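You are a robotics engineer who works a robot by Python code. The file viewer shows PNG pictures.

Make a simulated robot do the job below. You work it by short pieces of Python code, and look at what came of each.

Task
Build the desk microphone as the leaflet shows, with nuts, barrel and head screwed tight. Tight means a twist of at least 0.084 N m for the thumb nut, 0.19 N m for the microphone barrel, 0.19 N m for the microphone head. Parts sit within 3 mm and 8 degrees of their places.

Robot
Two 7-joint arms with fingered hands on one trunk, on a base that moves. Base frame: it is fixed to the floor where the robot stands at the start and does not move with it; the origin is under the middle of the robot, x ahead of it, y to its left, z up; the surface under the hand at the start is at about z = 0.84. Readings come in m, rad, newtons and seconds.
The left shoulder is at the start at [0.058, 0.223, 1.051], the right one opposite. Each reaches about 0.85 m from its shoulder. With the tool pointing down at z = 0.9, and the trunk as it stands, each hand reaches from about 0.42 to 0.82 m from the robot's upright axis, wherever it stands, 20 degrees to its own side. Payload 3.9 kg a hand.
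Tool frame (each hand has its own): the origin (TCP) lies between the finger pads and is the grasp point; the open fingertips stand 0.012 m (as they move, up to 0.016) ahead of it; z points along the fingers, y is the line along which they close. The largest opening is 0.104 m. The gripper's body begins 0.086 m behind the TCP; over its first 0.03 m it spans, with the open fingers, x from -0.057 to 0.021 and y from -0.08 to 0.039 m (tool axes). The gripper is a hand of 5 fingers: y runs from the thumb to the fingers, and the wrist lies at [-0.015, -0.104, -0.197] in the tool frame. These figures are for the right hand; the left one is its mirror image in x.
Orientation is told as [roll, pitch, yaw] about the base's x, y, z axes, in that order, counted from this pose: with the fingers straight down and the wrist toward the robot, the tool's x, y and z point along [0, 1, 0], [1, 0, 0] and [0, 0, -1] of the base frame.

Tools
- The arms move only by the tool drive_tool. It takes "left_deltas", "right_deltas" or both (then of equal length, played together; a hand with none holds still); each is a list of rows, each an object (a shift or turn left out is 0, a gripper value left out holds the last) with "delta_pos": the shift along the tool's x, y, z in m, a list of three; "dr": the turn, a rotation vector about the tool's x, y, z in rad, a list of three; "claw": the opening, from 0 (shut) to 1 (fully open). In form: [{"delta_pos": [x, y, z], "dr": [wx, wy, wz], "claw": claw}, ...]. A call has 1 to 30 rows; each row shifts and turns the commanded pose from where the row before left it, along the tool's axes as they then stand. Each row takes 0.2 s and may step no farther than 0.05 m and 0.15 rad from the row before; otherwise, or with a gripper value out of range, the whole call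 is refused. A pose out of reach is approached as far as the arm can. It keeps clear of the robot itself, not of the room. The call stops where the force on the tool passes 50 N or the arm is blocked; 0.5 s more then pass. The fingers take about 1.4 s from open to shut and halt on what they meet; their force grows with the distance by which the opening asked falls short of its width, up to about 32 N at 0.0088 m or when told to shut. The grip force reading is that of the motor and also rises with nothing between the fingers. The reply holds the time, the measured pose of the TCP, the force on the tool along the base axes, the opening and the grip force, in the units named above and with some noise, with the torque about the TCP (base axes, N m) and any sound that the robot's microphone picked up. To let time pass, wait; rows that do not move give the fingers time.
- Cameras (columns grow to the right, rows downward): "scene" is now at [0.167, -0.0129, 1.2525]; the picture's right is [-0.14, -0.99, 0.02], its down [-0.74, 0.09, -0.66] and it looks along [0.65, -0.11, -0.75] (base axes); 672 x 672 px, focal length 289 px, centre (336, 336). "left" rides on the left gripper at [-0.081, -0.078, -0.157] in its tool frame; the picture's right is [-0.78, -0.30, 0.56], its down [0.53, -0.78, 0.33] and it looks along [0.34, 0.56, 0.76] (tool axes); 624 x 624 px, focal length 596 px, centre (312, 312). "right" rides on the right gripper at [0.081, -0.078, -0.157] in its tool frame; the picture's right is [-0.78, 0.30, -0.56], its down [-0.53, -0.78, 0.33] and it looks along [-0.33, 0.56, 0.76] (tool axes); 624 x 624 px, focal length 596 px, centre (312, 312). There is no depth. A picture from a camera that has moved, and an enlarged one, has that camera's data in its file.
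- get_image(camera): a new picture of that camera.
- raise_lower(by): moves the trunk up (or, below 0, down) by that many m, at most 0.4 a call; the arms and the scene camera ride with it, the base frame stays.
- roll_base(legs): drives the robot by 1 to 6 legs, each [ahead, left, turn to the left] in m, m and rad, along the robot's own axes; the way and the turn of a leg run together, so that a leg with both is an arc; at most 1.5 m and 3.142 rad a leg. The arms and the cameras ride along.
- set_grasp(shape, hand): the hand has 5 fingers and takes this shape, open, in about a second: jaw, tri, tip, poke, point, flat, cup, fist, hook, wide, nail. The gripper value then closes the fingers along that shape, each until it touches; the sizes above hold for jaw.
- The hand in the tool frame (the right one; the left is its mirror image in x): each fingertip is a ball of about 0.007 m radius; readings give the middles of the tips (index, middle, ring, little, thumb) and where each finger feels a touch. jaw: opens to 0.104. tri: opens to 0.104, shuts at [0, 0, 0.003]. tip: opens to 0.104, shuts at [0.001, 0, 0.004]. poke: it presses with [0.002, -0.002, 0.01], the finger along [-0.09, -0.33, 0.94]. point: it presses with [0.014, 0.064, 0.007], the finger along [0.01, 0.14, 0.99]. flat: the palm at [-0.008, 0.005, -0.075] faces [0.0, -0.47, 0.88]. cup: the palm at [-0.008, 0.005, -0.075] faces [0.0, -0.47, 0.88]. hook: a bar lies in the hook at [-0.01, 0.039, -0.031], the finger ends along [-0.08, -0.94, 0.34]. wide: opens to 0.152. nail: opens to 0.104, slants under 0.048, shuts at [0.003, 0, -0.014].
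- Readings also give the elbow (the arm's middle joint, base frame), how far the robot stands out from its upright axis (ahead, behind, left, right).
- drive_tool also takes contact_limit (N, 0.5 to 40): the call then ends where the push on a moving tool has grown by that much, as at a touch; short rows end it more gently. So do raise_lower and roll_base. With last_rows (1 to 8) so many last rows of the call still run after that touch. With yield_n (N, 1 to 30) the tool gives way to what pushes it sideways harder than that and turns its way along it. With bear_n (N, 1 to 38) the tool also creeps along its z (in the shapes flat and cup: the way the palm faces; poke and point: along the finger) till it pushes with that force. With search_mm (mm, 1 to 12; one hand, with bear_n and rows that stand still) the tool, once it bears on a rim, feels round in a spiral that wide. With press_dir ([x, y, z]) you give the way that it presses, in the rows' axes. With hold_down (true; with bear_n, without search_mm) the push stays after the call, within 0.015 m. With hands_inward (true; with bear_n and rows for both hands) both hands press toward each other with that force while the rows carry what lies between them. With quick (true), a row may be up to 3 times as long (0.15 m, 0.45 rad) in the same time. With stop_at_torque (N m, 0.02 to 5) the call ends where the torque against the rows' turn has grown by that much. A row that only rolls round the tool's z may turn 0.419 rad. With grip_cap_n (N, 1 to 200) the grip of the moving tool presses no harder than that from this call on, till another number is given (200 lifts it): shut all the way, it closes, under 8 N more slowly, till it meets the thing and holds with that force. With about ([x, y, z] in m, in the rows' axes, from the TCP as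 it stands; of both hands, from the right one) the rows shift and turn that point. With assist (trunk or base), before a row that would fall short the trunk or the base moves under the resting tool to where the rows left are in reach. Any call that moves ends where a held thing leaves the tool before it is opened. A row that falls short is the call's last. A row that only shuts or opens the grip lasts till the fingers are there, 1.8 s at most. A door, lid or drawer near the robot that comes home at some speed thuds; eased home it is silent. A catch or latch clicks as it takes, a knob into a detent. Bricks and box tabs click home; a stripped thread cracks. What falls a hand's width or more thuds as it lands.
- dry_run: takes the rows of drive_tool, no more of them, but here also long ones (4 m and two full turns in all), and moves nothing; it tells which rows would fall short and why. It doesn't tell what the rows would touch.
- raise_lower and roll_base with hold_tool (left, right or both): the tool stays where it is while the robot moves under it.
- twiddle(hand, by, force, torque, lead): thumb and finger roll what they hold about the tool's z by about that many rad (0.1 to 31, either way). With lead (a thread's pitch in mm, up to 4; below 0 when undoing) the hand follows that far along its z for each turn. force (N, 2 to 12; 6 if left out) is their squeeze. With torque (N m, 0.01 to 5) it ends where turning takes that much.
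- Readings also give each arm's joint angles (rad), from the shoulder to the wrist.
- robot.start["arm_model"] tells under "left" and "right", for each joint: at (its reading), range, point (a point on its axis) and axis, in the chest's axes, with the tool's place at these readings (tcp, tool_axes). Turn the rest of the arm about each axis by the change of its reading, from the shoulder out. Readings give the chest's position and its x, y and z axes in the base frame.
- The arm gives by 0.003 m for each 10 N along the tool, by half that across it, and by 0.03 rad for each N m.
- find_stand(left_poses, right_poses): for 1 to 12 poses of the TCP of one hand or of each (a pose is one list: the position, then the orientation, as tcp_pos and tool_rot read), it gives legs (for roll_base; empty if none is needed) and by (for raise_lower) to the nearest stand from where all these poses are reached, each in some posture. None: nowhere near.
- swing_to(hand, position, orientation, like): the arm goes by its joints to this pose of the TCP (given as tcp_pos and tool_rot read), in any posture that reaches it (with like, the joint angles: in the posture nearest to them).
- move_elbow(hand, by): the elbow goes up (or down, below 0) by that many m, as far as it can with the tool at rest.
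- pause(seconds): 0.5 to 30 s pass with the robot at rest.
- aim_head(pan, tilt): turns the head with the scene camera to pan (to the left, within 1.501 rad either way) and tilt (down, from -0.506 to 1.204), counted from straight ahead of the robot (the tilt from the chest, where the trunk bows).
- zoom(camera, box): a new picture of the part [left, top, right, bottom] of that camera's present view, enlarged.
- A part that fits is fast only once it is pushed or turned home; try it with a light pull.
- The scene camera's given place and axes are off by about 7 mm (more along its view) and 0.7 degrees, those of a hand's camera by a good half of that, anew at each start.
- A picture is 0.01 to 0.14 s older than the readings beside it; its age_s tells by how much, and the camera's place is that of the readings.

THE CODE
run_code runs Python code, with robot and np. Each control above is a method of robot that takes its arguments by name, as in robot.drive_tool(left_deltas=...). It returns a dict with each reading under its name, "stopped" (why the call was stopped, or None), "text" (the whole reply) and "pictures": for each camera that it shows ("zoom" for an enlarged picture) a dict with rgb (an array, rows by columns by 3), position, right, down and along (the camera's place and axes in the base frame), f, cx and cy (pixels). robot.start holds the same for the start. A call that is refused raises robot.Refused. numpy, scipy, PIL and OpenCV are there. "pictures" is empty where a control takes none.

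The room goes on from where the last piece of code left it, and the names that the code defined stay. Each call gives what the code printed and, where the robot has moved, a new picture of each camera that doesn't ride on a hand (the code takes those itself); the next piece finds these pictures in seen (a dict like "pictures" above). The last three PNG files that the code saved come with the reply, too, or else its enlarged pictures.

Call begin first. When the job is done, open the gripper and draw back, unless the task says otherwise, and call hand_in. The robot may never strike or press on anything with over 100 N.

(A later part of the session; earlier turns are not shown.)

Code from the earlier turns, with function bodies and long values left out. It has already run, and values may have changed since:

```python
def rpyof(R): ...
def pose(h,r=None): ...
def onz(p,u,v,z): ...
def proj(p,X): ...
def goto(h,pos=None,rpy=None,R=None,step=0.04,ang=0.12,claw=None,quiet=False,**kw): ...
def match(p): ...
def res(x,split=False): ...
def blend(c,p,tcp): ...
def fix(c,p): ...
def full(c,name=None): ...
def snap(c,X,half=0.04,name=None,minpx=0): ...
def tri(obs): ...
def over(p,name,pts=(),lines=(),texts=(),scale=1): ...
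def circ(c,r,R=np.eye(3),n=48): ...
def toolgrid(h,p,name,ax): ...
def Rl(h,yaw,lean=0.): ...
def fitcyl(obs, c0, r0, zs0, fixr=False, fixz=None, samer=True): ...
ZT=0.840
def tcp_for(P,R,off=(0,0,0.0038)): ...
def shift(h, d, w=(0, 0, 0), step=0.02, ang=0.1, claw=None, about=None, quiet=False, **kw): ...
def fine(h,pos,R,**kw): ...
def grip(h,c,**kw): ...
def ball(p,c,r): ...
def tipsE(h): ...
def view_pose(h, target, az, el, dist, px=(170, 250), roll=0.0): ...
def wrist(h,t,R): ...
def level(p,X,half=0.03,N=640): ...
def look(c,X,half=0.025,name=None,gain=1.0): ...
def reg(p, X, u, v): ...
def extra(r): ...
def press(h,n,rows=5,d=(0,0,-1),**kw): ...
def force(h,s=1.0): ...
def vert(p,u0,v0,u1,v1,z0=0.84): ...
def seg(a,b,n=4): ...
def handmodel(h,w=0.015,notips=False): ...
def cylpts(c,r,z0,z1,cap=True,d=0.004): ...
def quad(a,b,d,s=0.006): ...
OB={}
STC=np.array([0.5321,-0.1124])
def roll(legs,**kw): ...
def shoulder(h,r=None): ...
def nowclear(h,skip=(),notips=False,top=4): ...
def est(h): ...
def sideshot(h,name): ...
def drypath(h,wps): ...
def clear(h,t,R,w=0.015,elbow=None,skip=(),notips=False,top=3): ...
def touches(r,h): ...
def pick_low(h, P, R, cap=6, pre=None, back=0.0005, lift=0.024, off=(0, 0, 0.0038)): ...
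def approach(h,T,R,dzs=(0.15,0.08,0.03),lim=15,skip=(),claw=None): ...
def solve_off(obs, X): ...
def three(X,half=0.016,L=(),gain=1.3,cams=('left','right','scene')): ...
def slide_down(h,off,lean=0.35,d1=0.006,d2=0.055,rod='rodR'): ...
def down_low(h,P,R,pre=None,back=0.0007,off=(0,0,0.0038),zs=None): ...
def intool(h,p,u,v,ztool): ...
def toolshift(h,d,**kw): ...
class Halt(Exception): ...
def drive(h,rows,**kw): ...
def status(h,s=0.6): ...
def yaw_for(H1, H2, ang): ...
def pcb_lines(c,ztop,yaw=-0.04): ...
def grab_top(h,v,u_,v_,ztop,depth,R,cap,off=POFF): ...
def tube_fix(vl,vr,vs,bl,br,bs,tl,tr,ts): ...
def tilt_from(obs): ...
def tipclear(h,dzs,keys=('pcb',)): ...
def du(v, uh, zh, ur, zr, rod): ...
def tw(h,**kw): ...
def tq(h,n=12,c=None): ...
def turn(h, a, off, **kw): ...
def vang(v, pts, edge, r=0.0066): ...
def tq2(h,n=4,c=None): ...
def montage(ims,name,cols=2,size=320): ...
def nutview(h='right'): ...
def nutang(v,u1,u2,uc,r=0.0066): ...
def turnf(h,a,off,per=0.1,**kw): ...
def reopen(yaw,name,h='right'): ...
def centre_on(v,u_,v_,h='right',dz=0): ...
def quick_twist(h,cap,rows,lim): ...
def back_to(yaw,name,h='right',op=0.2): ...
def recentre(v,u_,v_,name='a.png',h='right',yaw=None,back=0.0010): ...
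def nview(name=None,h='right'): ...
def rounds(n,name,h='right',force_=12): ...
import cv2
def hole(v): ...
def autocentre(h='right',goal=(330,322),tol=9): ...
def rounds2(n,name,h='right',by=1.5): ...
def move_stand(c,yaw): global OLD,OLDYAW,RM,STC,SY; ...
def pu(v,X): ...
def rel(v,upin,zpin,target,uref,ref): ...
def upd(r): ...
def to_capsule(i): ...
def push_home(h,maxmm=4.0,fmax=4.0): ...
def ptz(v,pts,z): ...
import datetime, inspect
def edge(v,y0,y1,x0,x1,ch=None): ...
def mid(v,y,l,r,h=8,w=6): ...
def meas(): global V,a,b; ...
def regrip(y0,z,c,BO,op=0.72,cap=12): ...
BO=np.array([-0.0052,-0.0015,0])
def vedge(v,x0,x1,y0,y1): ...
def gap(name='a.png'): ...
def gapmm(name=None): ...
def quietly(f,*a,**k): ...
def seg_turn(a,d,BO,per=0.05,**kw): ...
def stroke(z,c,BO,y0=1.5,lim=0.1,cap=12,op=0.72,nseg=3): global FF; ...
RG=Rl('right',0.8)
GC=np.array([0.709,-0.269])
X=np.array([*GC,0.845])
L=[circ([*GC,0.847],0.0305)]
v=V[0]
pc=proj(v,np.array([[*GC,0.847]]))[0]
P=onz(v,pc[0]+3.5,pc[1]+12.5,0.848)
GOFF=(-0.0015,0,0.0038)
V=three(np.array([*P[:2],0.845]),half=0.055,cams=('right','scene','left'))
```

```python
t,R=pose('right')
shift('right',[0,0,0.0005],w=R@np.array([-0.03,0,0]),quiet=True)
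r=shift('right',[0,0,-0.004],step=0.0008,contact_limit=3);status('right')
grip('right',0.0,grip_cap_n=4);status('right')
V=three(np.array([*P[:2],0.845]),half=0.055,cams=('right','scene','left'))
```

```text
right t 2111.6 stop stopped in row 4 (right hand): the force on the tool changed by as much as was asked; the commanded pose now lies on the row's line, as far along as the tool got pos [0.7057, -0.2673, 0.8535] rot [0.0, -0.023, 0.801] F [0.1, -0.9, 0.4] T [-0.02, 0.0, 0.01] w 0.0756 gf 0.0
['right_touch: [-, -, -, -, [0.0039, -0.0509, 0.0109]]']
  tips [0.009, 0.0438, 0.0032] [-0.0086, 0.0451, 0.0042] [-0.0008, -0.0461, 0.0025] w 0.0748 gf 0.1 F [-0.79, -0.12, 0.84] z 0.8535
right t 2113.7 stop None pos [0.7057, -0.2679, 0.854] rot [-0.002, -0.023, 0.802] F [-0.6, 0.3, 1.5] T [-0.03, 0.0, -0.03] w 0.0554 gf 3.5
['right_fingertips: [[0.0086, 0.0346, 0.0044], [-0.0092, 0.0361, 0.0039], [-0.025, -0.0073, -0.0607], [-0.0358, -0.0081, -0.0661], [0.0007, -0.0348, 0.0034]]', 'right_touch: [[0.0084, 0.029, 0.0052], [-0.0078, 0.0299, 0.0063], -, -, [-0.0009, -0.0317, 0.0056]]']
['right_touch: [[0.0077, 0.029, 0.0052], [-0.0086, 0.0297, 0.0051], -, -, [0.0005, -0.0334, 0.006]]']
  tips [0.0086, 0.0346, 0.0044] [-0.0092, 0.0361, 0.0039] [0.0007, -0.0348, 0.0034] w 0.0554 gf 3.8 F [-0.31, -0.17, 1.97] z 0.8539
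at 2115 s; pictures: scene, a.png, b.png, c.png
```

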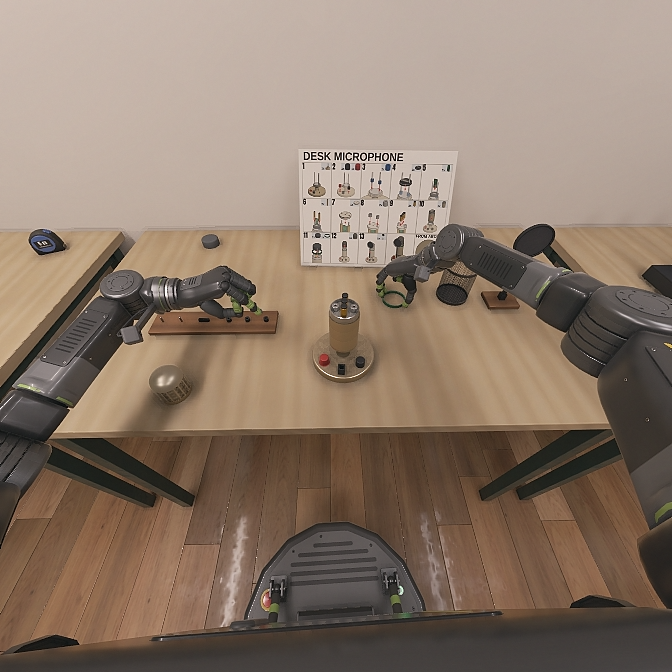

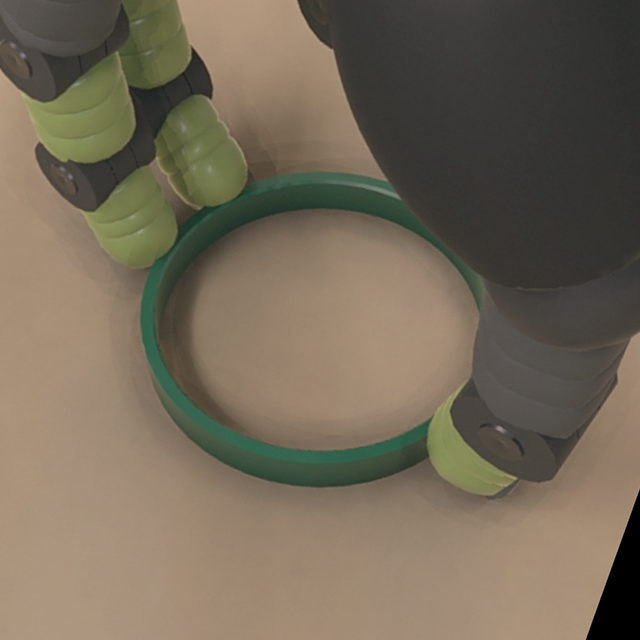

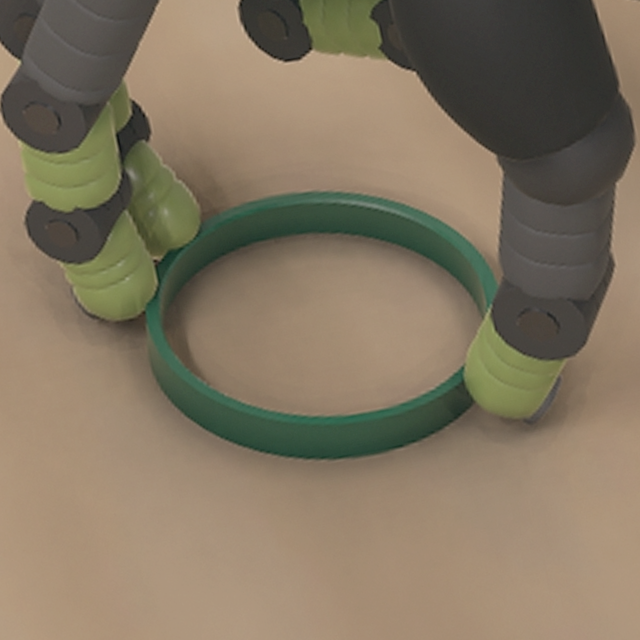

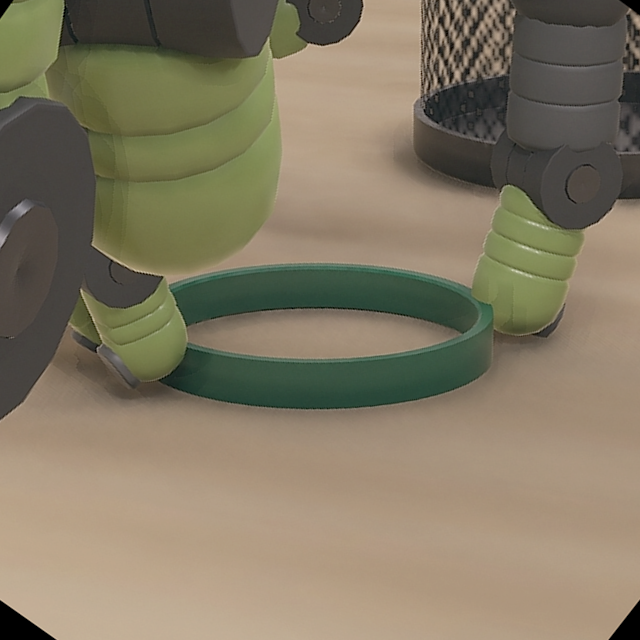

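```python
grip('right',0.64)
press('right',3,rows=8);status('right')
r=drive('right',[{'claw':0.0}],grip_cap_n=4.5,bear_n=3);status('right')
for i in range(2):
    shift('right',[0,0,0.006],step=0.003,quiet=True);status('right')
V=three(np.array([*P[:2],0.855]),half=0.055,cams=('right','scene','left'))
```

```text
right t 2116.1 stop None pos [0.7064, -0.268, 0.8527] rot [-0.002, -0.021, 0.801] F [0.5, 0.8, 1.1] T [-0.04, 0.04, 0.01] w 0.0677 gf 0.2
['right_fingertips: [[0.0097, 0.0402, 0.0039], [-0.0087, 0.0398, 0.0038], [-0.0249, -0.0072, -0.063], [-0.0368, -0.007, -0.0668], [-0.0001, -0.0425, 0.0035]]', 'right_touch: [-, -, -, -, [0.004, -0.0472, 0.0114]]']
right t 2117.8 stop None pos [0.7062, -0.2685, 0.8524] rot [-0.002, -0.019, 0.801] F [-0.9, -1.2, 2.9] T [-0.12, 0.12, 0.0] w 0.0669 gf 0.2
  mean [0.21, 0.06, 2.4]
['right_touch: [-, -, -, -, [0.0034, -0.0461, 0.0107]]']
  tips [0.0097, 0.0402, 0.0039] [-0.0087, 0.0398, 0.0038] [0.0, -0.0412, 0.0033] w 0.0659 gf 0.0 F [-0.89, -0.94, 3.46] z 0.8535
['right_touch: [[0.0077, 0.0268, 0.0048], [-0.0078, 0.0275, 0.0046], -, -, [0.0009, -0.0366, 0.0076]]']
  tips [0.0091, 0.032, 0.0046] [-0.0087, 0.0333, 0.0035] [0.0002, -0.0381, 0.003] w 0.055 gf 5.0 F [-1.02, -0.47, 3.15] z 0.8538
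['right_touch: [[0.008, 0.0276, 0.0055], [-0.0079, 0.0275, 0.0047], -, -, [-0.0021, -0.0316, 0.0046]]']
  tips [0.0092, 0.0335, 0.004] [-0.0092, 0.0335, 0.0039] [-0.0006, -0.037, 0.003] w 0.0549 gf 4.2 F [-0.09, -0.02, -0.16] z 0.8573
['right_touch: [[0.0079, 0.0265, 0.0052], [-0.0077, 0.0281, 0.0054], -, -, [-0.0028, -0.0317, 0.0046]]']
  tips [0.0092, 0.0335, 0.004] [-0.0092, 0.0335, 0.0039] [-0.0006, -0.037, 0.003] w 0.0549 gf 5.0 F [-0.33, -0.1, 0.1] z 0.8624
at 2124 s; pictures: scene, a.png, b.png, c.png
```

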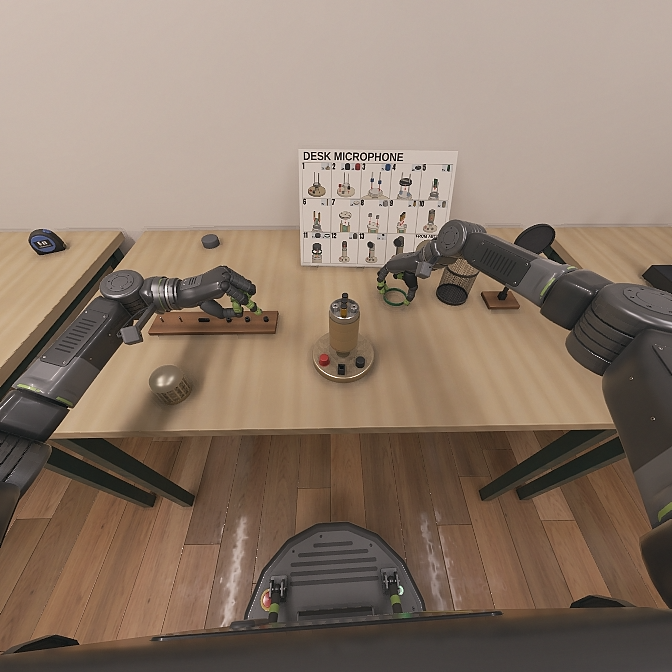

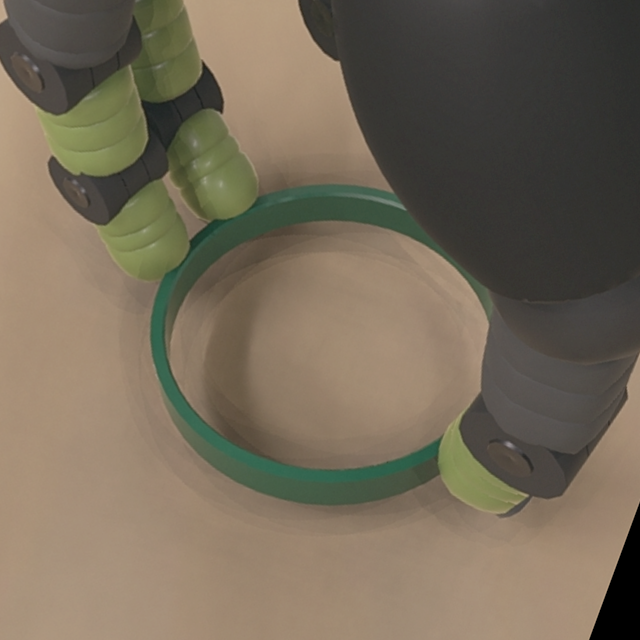

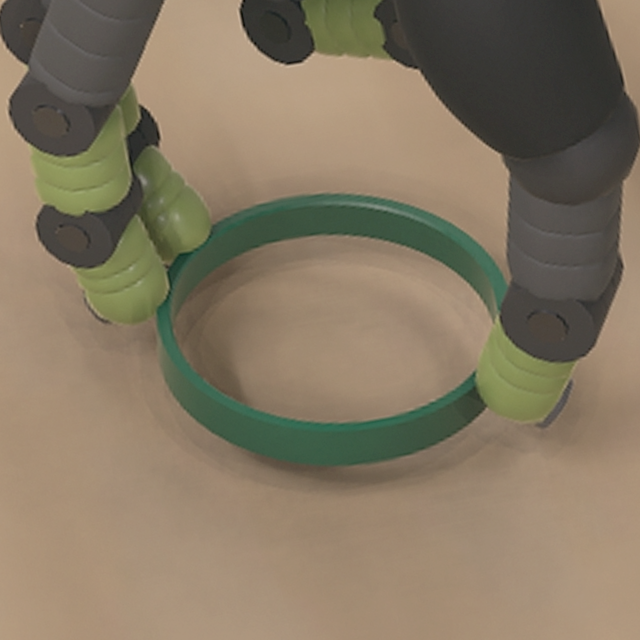

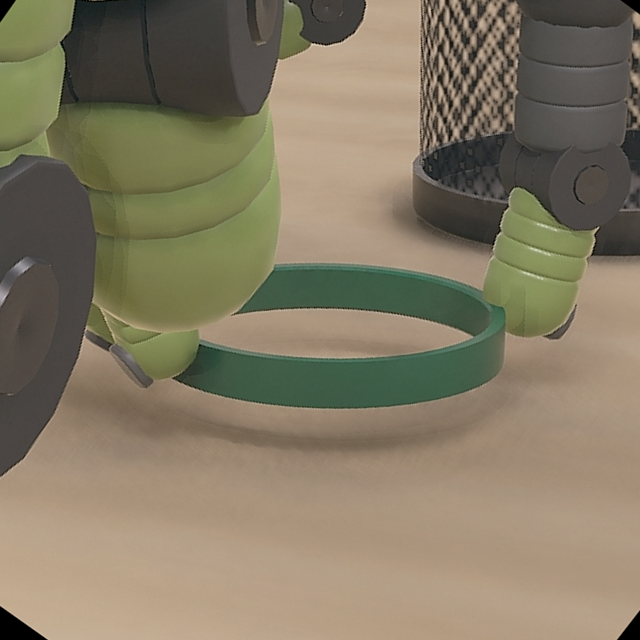

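```python
def ringpix():
    p=robot.get_image(camera='right')['pictures']['right'];im=p['rgb'].astype(float)
    m=(im[...,1]>im[...,0]*1.35)&(im[...,2]>im[...,0]*1.1)&(im[...,1]>50)
    n,lab,st,ce=cv2.connectedComponentsWithStats(m.astype(np.uint8));k=1+np.argmax(st[1:,4]);ys,xs=np.nonzero(lab==k)
    return (round(xs.mean(),1),round(ys.mean(),1),len(xs),xs.min(),ys.min(),xs.max(),ys.max())
print(ringpix())
for i in range(3):
    upd(robot.pause(seconds=4));print(ringpix())
status('right')
```

```text
(np.float64(249.2), np.float64(406.5), 1570, np.int64(221), np.int64(334), np.int64(340), np.int64(502))
(np.float64(245.2), np.float64(409.8), 1494, np.int64(221), np.int64(334), np.int64(309), np.int64(502))
(np.float64(245.3), np.float64(409.8), 1494, np.int64(221), np.int64(334), np.int64(311), np.int64(502))
(np.float64(272.7), np.float64(402.9), 1981, np.int64(221), np.int64(334), np.int64(382), np.int64(502))
['right_touch: [[0.0079, 0.0267, 0.005], [-0.0081, 0.0277, 0.0049], -, -, [-0.0021, -0.0322, 0.0037]]']
  tips [0.0092, 0.0335, 0.004] [-0.0092, 0.0335, 0.0039] [-0.0006, -0.037, 0.003] w 0.0549 gf 4.0 F [0.04, 0.27, 0.0] z 0.8624
at 2136 s; pictures: scene
```

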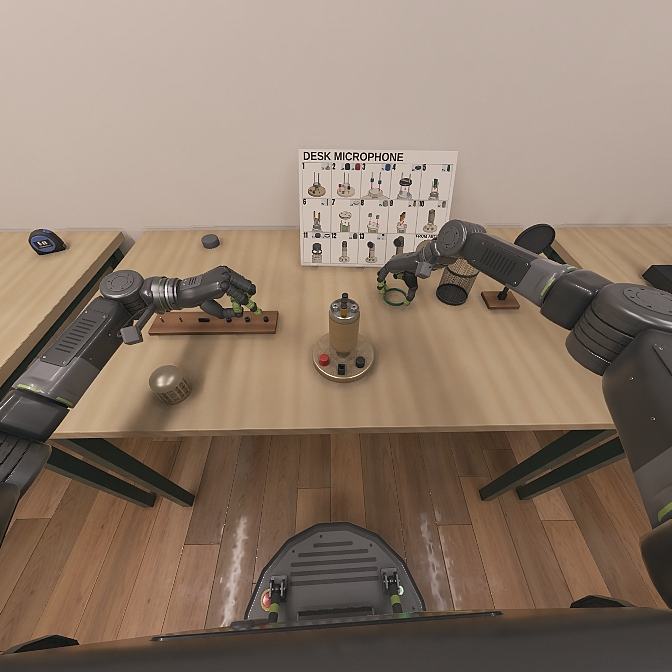

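```python
t,RG2=pose('right');GO=np.array([0,-0.0025,0.0055])
goto('right',[0.69,-0.26,0.93],R=RG2,step=0.012,quiet=True)
goto('right',[0.62,-0.20,1.04],R=RG2,step=0.015,quiet=True);print(ringpix())
T=np.array([*STC,1.035])-RG2@GO
goto('right',T,R=RG2,step=0.012);print(ringpix())
X=np.array([*STC,1.005])
V=three(X,half=0.05,cams=('left','scene','right'))
```

```text
(np.float64(238.9), np.float64(413.6), 1870, np.int64(213), np.int64(334), np.int64(312), np.int64(502))
right t 2142.9 stop None pos [0.5279, -0.1169, 1.0411] rot [-0.002, -0.03, 0.799] F [0.2, 0.0, -0.5] T [0.02, 0.01, 0.0] w 0.0549 gf 4.4
(np.float64(294.5), np.float64(408.4), 3625, np.int64(214), np.int64(334), np.int64(382), np.int64(502))
at 2143 s; pictures: scene, a.png, b.png, c.png
```

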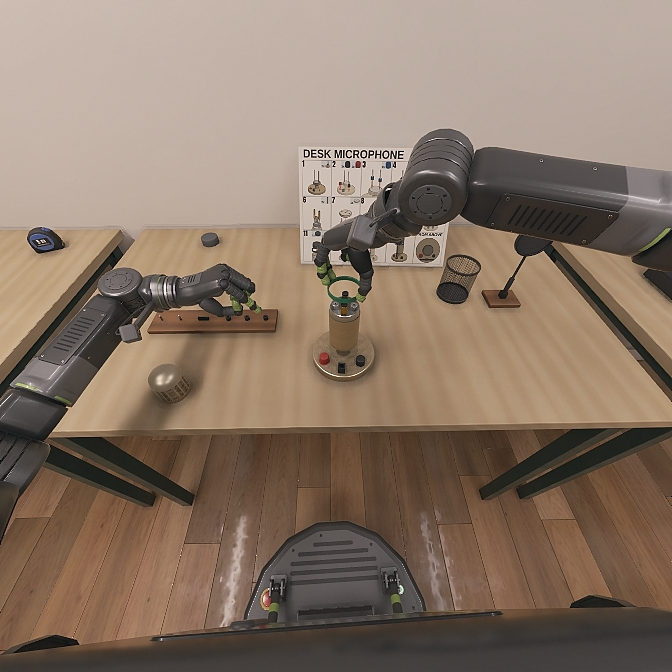

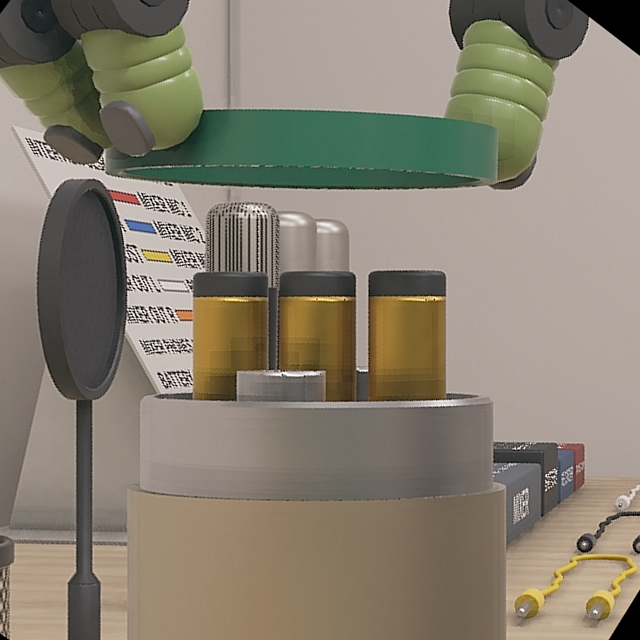

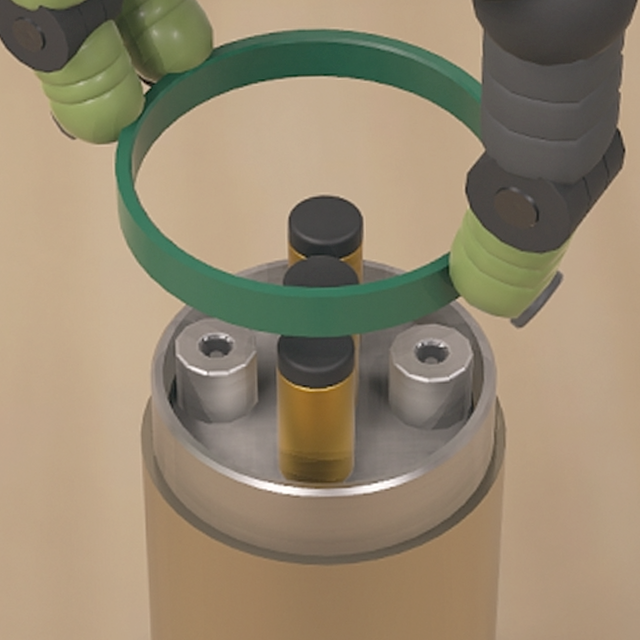

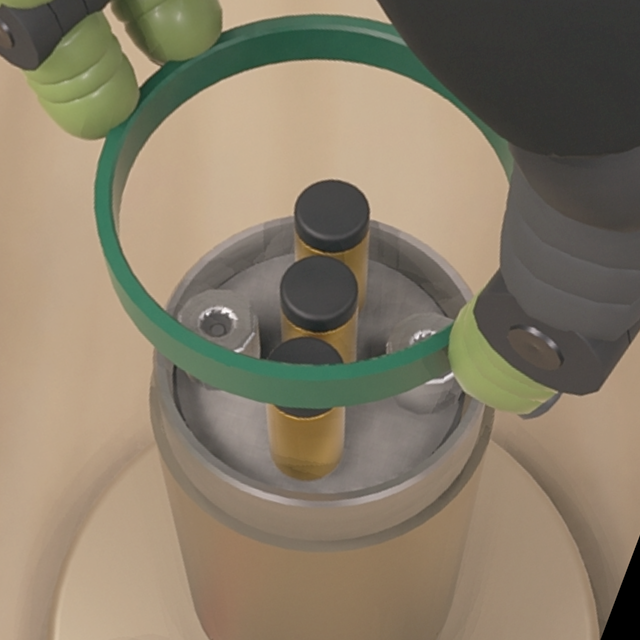

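```python
a,b,c=V
o=solve_off([(a,-15),(b,-4)],X)
tl=tilt_from([(a,0.015),(b,0.0)]);w=np.cross([tl[0],tl[1],1],[0,0,1])
shift('right',[-o[0],-o[1],-0.005],w=w,about=[*STC,1.03],step=0.003,quiet=True)
r=shift('right',[0,0,-0.024],step=0.003,contact_limit=2)
X=np.array([*STC,0.995])
V=three(X,half=0.045,cams=('left','scene','right'));print(pose('right')[0])
```

```text
offset mm [2.31 0.4 ] resid [-0. -0.]
tilt [-0.0155  0.0016] [0. 0.]
right t 2146.0 stop None pos [0.5247, -0.117, 1.0109] rot [0.01, -0.018, 0.799] F [-0.5, -0.7, -0.1] T [0.01, 0.03, -0.01] w 0.0549 gf 4.9
[ 0.5247 -0.1171  1.0111]
at 2147 s; pictures: scene, a.png, b.png, c.png
```

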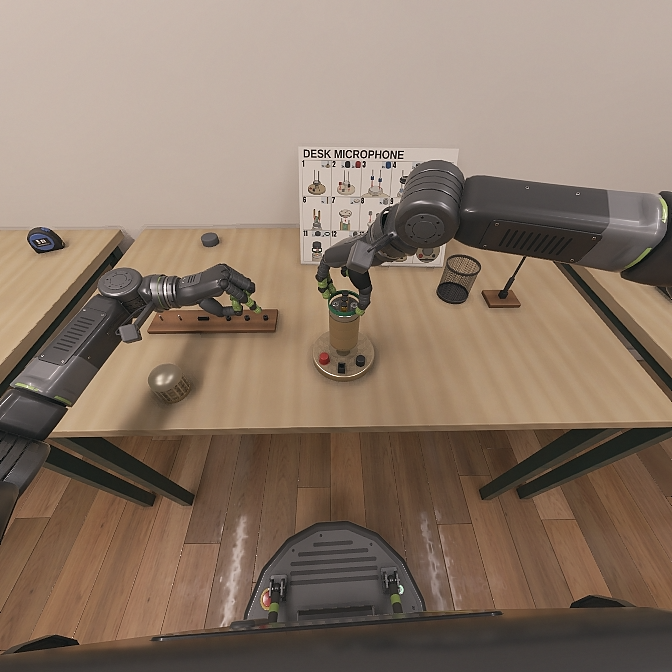

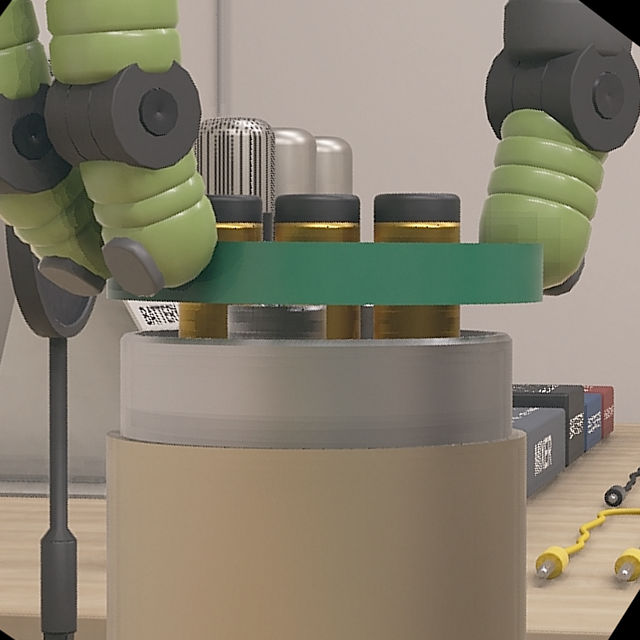

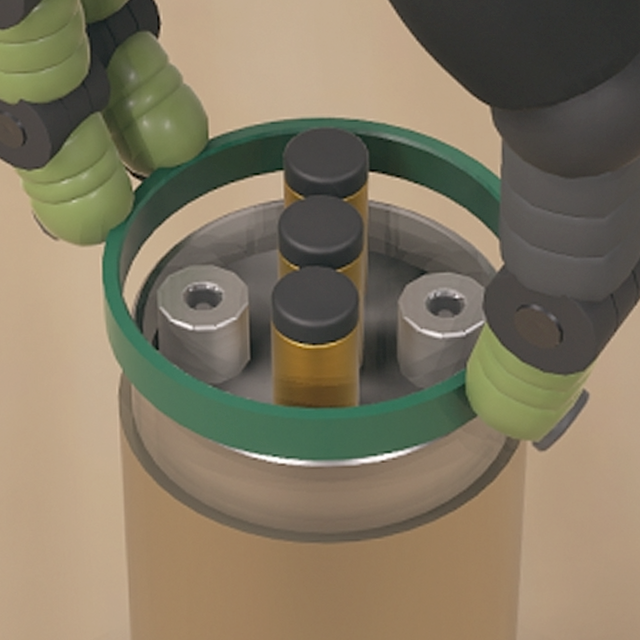

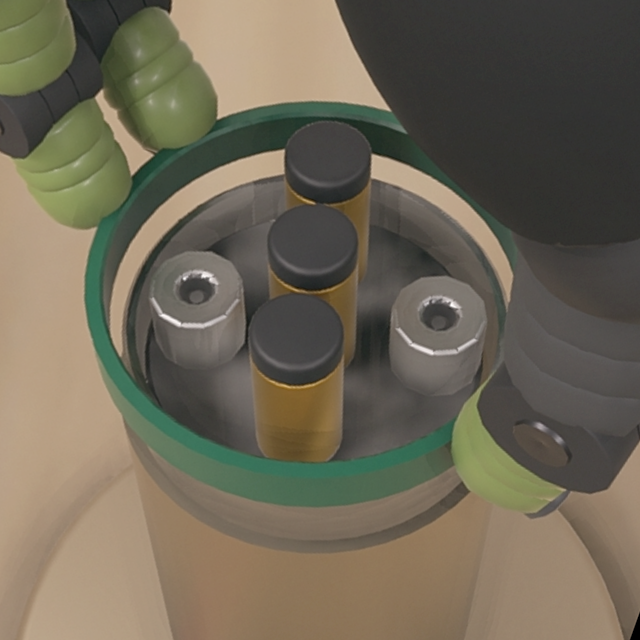

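```python
a,b,c=V
o=solve_off([(a,8),(b,-0.5)],X)
shift('right',[-o[0]*0.85,-o[1]*0.85,-0.002],step=0.001,quiet=True)
V=three(X,half=0.045,cams=('left','scene','right'));print(pose('right')[0])
```

```text
offset mm [-1.17  0.19] resid [ 0. -0.]
[ 0.5264 -0.1175  1.008 ]
at 2148 s; pictures: scene, a.png, b.png, c.png
```

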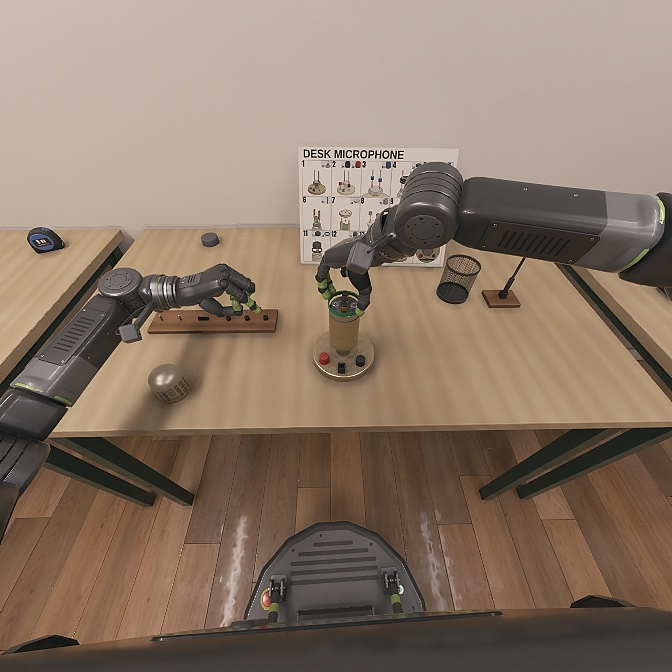

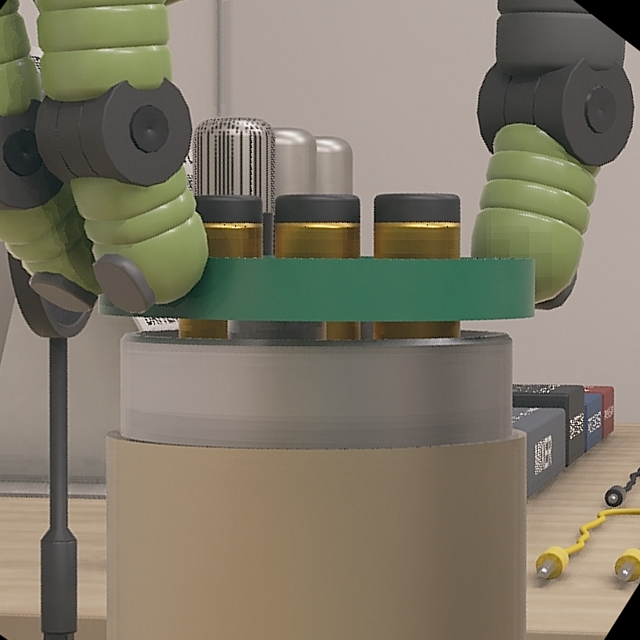

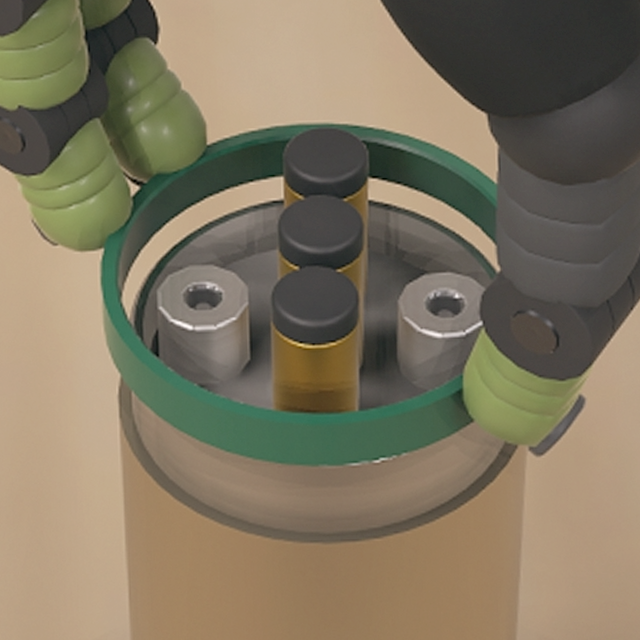

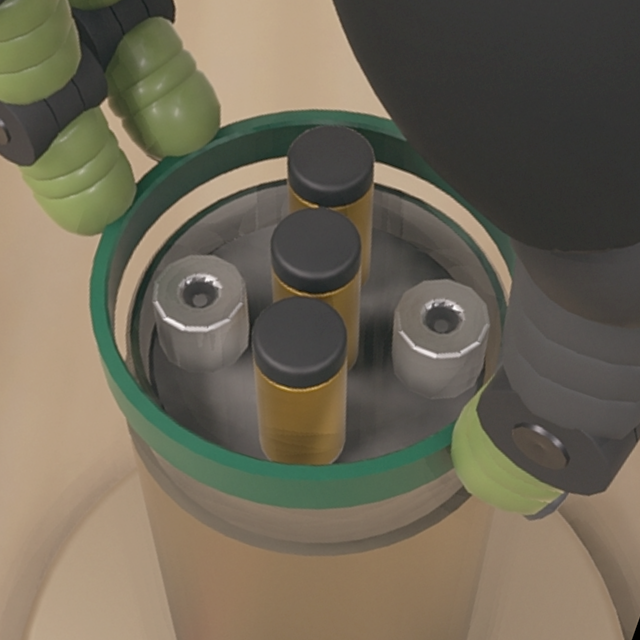

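```python
r=shift('right',[0,-0.0002,-0.007],step=0.001,contact_limit=2);status('right')
V=three(X,half=0.045,cams=('left','scene','right'));print(pose('right')[0])
```

```text
right t 2149.5 stop None pos [0.5261, -0.118, 1.0021] rot [0.01, -0.018, 0.799] F [0.1, -0.2, -0.1] T [0.02, 0.0, 0.03] w 0.0549 gf 4.2
['right_touch: [[0.0084, 0.0265, 0.0055], [-0.0078, 0.0272, 0.0047], -, -, [-0.0018, -0.0315, 0.0041]]']
  tips [0.0092, 0.0335, 0.004] [-0.0092, 0.0335, 0.0039] [-0.0006, -0.037, 0.003] w 0.0549 gf 4.4 F [-0.43, 0.01, 0.24] z 1.0022
[ 0.5261 -0.1181  1.0022]
at 2151 s; pictures: scene, a.png, b.png, c.png
```

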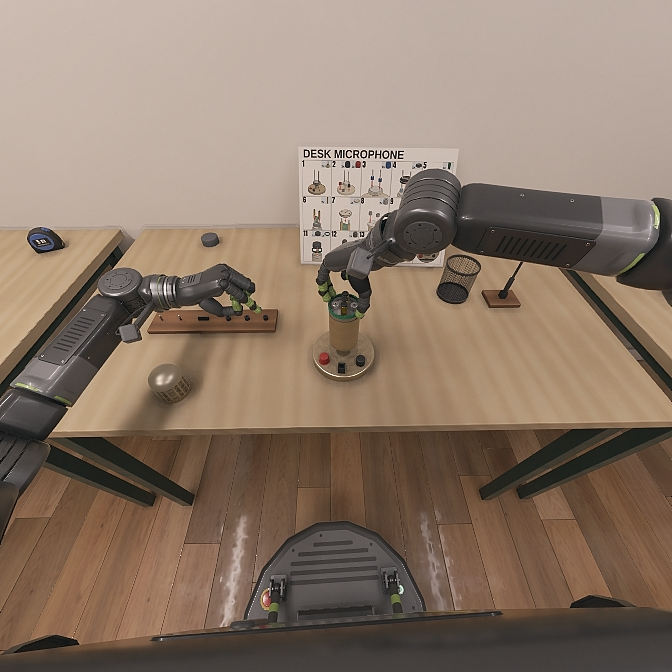

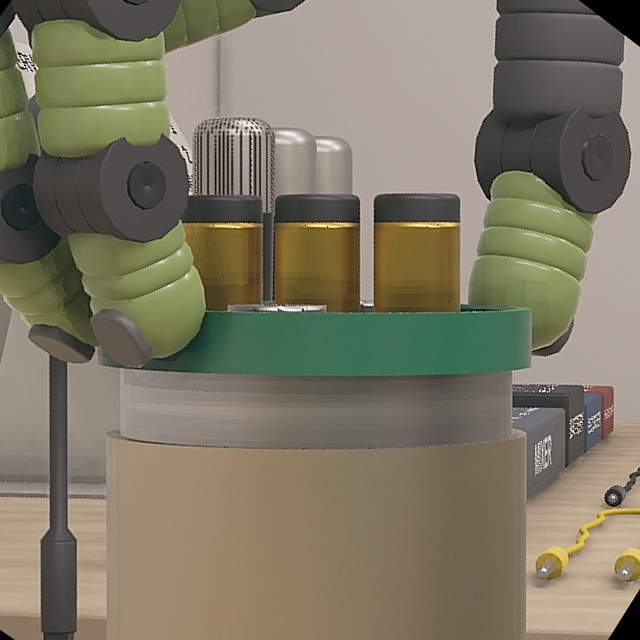

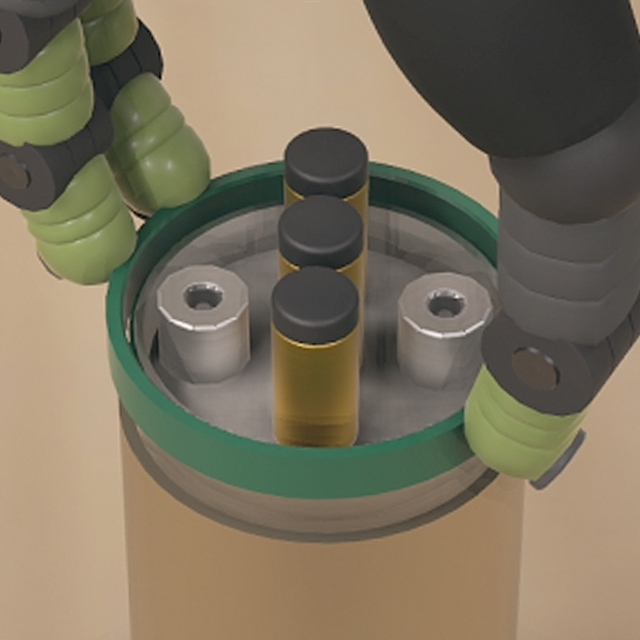

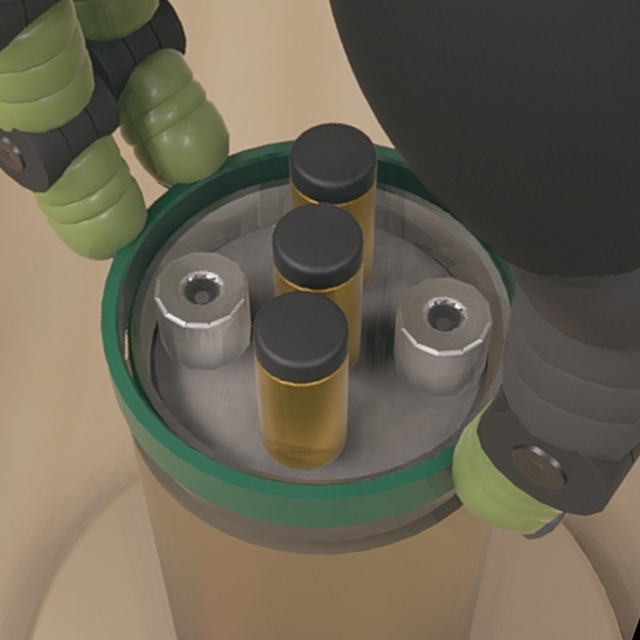

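```python
r=shift('right',[0,0,-0.0115],step=0.001,contact_limit=2);status('right');extra(r)
X=np.array([*STC,0.985])
V=three(X,half=0.045,cams=('left','scene','right'));print(pose('right')[0])
```

```text
right t 2153.4 stop stopped in row 11 (right hand): the force on the tool changed by as much as was asked; the commanded pose now lies on the row's line, as far along as the tool got pos [0.526, -0.1183, 0.9928] rot [0.01, -0.018, 0.799] F [-0.4, 1.0, 2.4] T [0.01, 0.0, -0.01] w 0.0549 gf 4.4
['right_touch: [[0.0081, 0.0265, 0.0038], [-0.0079, 0.0276, 0.0039], -, -, [-0.0025, -0.0318, 0.0033]]']
  tips [0.0092, 0.0335, 0.004] [-0.0092, 0.0335, 0.0039] [-0.0006, -0.037, 0.003] w 0.0549 gf 4.8 F [-0.47, -0.29, 2.72] z 0.9928
  >> ["stopped in row 11 (right hand): the force on the tool changed by as much as was asked; the commanded pose now lies on the row's line, as far along as the tool got"]
[ 0.526  -0.1183  0.9928]
at 2154 s; pictures: scene, a.png, b.png, c.png
```

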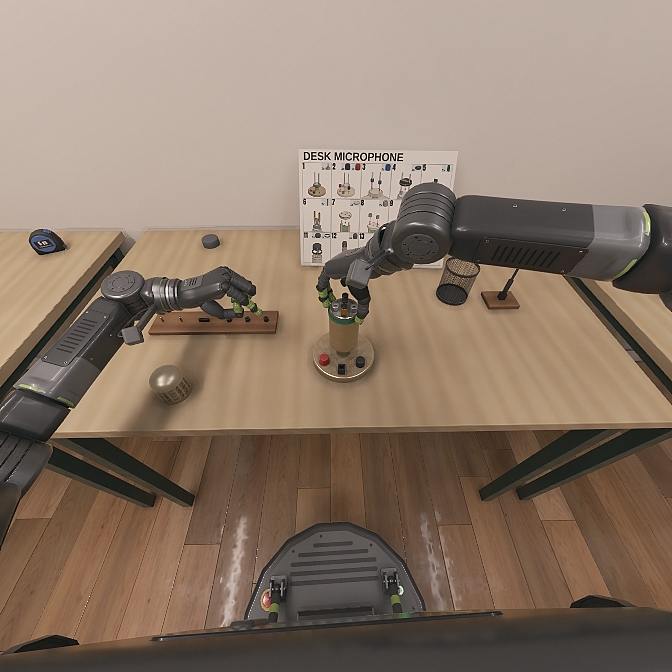

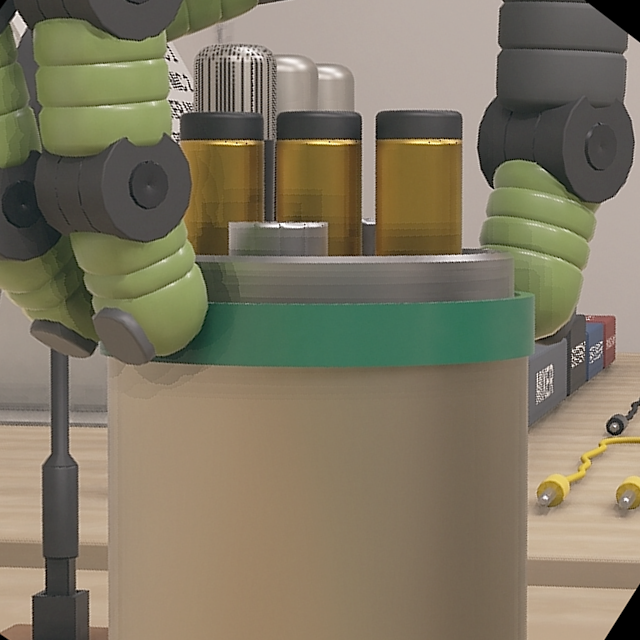

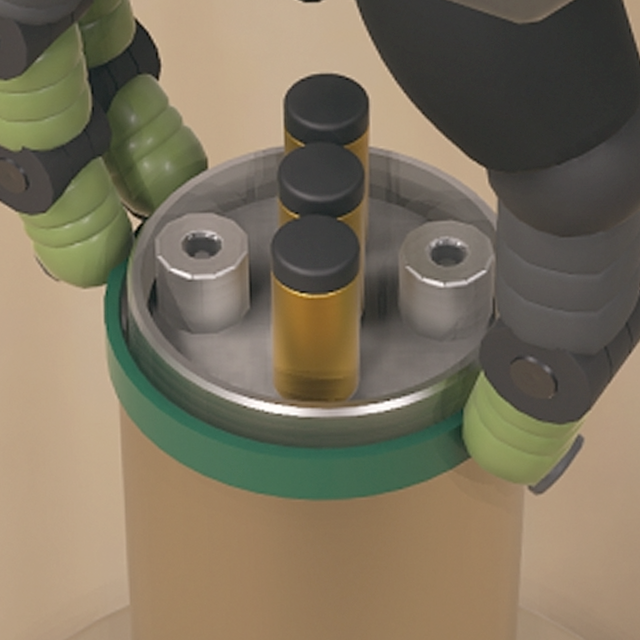

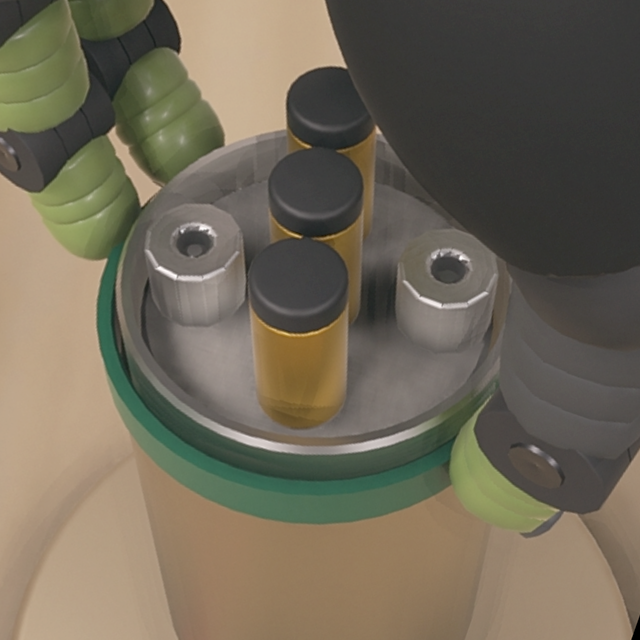

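```python
shift('right',[0,0,0.0006],quiet=True)
grip('right',0.75)
shift('right',[0,0,0.06],step=0.012)
goto('right',[0.50,-0.33,1.08],R=Rl('right',0.6))
a=look('left',np.array([*STC,0.985]),0.045,name='a.png',gain=1.3)
FP=np.array([1.02,0.28,0.85])
b=look('scene',FP,0.06,name='b.png',gain=1.3)
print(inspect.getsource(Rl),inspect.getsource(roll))
for lean in (0,0.3,0.5,-0.3):
    R=Rl('left',0.1,lean);print(lean,R[:,2].round(2),robot.find_stand(left_poses=[[1.02,0.28,0.86]+list(map(float,rpyof(R)))])['text'][:200].replace('\n',' | '))
```

```text
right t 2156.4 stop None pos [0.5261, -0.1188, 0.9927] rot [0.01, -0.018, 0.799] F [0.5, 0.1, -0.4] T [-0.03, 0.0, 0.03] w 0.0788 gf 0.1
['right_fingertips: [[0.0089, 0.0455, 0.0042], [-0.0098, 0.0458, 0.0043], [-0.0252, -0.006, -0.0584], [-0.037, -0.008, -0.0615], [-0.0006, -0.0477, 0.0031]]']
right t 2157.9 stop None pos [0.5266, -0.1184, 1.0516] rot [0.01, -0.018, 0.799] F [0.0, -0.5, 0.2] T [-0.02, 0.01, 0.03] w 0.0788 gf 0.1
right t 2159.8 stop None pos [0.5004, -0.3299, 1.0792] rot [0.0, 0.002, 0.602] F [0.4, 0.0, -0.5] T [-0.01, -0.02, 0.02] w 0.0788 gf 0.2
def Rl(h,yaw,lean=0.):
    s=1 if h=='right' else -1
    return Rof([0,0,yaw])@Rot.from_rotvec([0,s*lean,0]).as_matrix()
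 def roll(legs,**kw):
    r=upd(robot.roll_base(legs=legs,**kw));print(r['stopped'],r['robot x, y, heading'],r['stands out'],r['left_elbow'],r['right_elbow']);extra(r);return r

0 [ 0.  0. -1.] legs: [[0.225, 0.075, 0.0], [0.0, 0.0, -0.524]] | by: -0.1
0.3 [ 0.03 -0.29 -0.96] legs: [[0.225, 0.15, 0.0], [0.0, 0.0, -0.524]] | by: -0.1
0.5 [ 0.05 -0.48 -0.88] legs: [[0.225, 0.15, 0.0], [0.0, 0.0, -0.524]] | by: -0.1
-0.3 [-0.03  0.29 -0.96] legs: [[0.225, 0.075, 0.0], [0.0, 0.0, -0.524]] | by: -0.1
at 2160 s; pictures: scene, a.png, b.png
```

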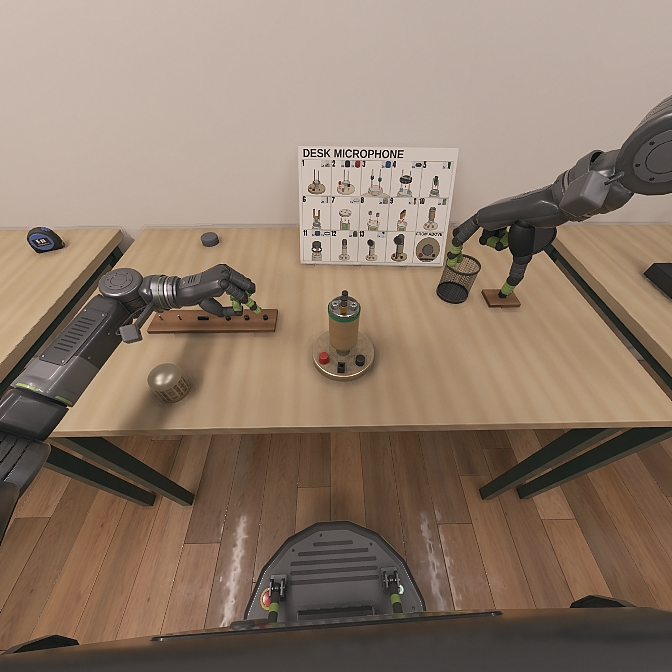

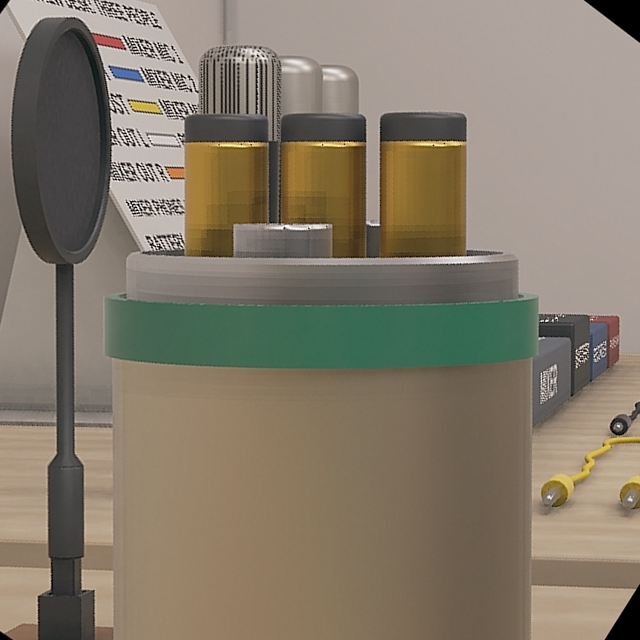

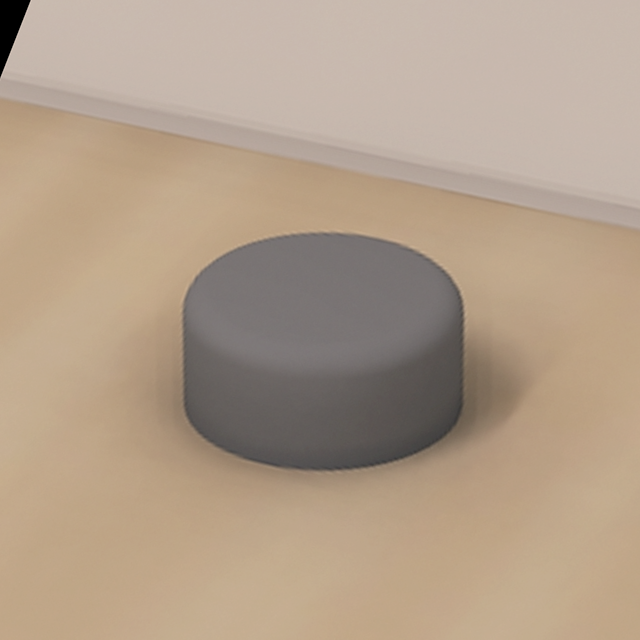

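```python
p=robot.get_image(camera='scene')['pictures']['scene']
print([onz(p,u,v,ZT).round(3) for u,v in ((100,436),(340,431),(600,427),(200,229),(400,226))])
shift('left',[0,0,0.12],step=0.03)
goto('left',[0.52,0.16,1.12],R=Rl('left',-0.2),ang=0.1)
upd(robot.set_grasp(shape='tri',hand='left'))
goto('right',[0.46,-0.33,1.15],R=Rl('right',0.3))
r=upd(robot.pause(seconds=0.5));print(r['text'])
```

```text
[array([0.376, 0.331, 0.84 ]), array([ 0.362, -0.105,  0.84 ]), array([ 0.343, -0.59 ,  0.84 ]), array([1.113, 0.334, 0.84 ]), array([ 1.098, -0.366,  0.84 ])]
left t 2161.2 stop None pos [0.563, 0.0495, 1.0792] rot [-0.016, -0.851, -1.483] F [-0.1, -0.2, -1.0] T [0.04, 0.03, -0.02] w 0.0001 gf 0.0
left t 2164.8 stop None pos [0.5202, 0.1615, 1.1203] rot [-0.003, -0.004, -0.201] F [-0.2, 0.1, 0.3] T [0.0, 0.0, 0.01] w 0.0001 gf 0.1
right t 2167.6 stop None pos [0.4592, -0.3284, 1.1482] rot [0.007, -0.003, 0.294] F [-0.4, 0.1, -0.4] T [0.01, 0.03, 0.03] w 0.0788 gf 0.0
time: 2168.2
left_tcp_pos: [0.52, 0.1614, 1.1203]
left_tool_rot: [-0.003, -0.002, -0.201]
left_contact_force: [-0.6, -0.1, 0.4]
left_mean force: [-0.06, -0.13, 0.25]
left_ft_torque: [-0.01, -0.01, 0.0]
left_grip_width: 0.0967
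left_finger_force: 0.0
left_shape: tri
left_fingertips: [[-0.0082, 0.0543, 0.0039], [0.0094, 0.0592, 0.0044], [0.0257, -0.0081, -0.0549], [0.036, -0.0092, -0.0611], [-0.0005, -0.0604, 0.0011]]
left_joint angles: [1.689, 1.007, -1.11, 1.93, 1.363, -1.548, 0.689]
left_elbow: [0.2554, 0.4095, 1.18]
right_tcp_pos: [0.4592, -0.3283, 1.1482]
right_tool_rot: [0.005, -0.003, 0.294]
right_contact_force: [0.0, -0.2, 0.5]
right_mean force: [-0.08, 0.01, 0.0]
right_ft_torque: [0.01, -0.05, 0.0]
right_grip_width: 0.0788
right_finger_force: 0.1
right_shape: tri
right_fingertips: [[0.0089, 0.0455, 0.0042], [-0.0098, 0.0458, 0.0043], [-0.025, -0.0071, -0.0551], [-0.0372, -0.0077, -0.0608], [-0.0018, -0.0466, 0.0025]]
right_joint angles: [2.124, 1.161, -1.494, 2.049, 1.628, -1.419, 0.635]
right_elbow: [0.1926, -0.5922, 1.2317]
trunk travel left (down, up): [-0.271, 0.12]
robot x, y, heading: [0.0375, -0.082, -0.003]
stands out: [0.557, 0.382, 0.566, 0.584]
chest position: [0.0265, -0.0784, 1.158]
chest axes: [[0.9986, -0.0048, -0.0528], [0.0049, 1.0, 0.0001], [0.0528, -0.0004, 0.9986]]
head pan, tilt: [-0.052, 0.799]
at 2168 s; pictures: scene
```

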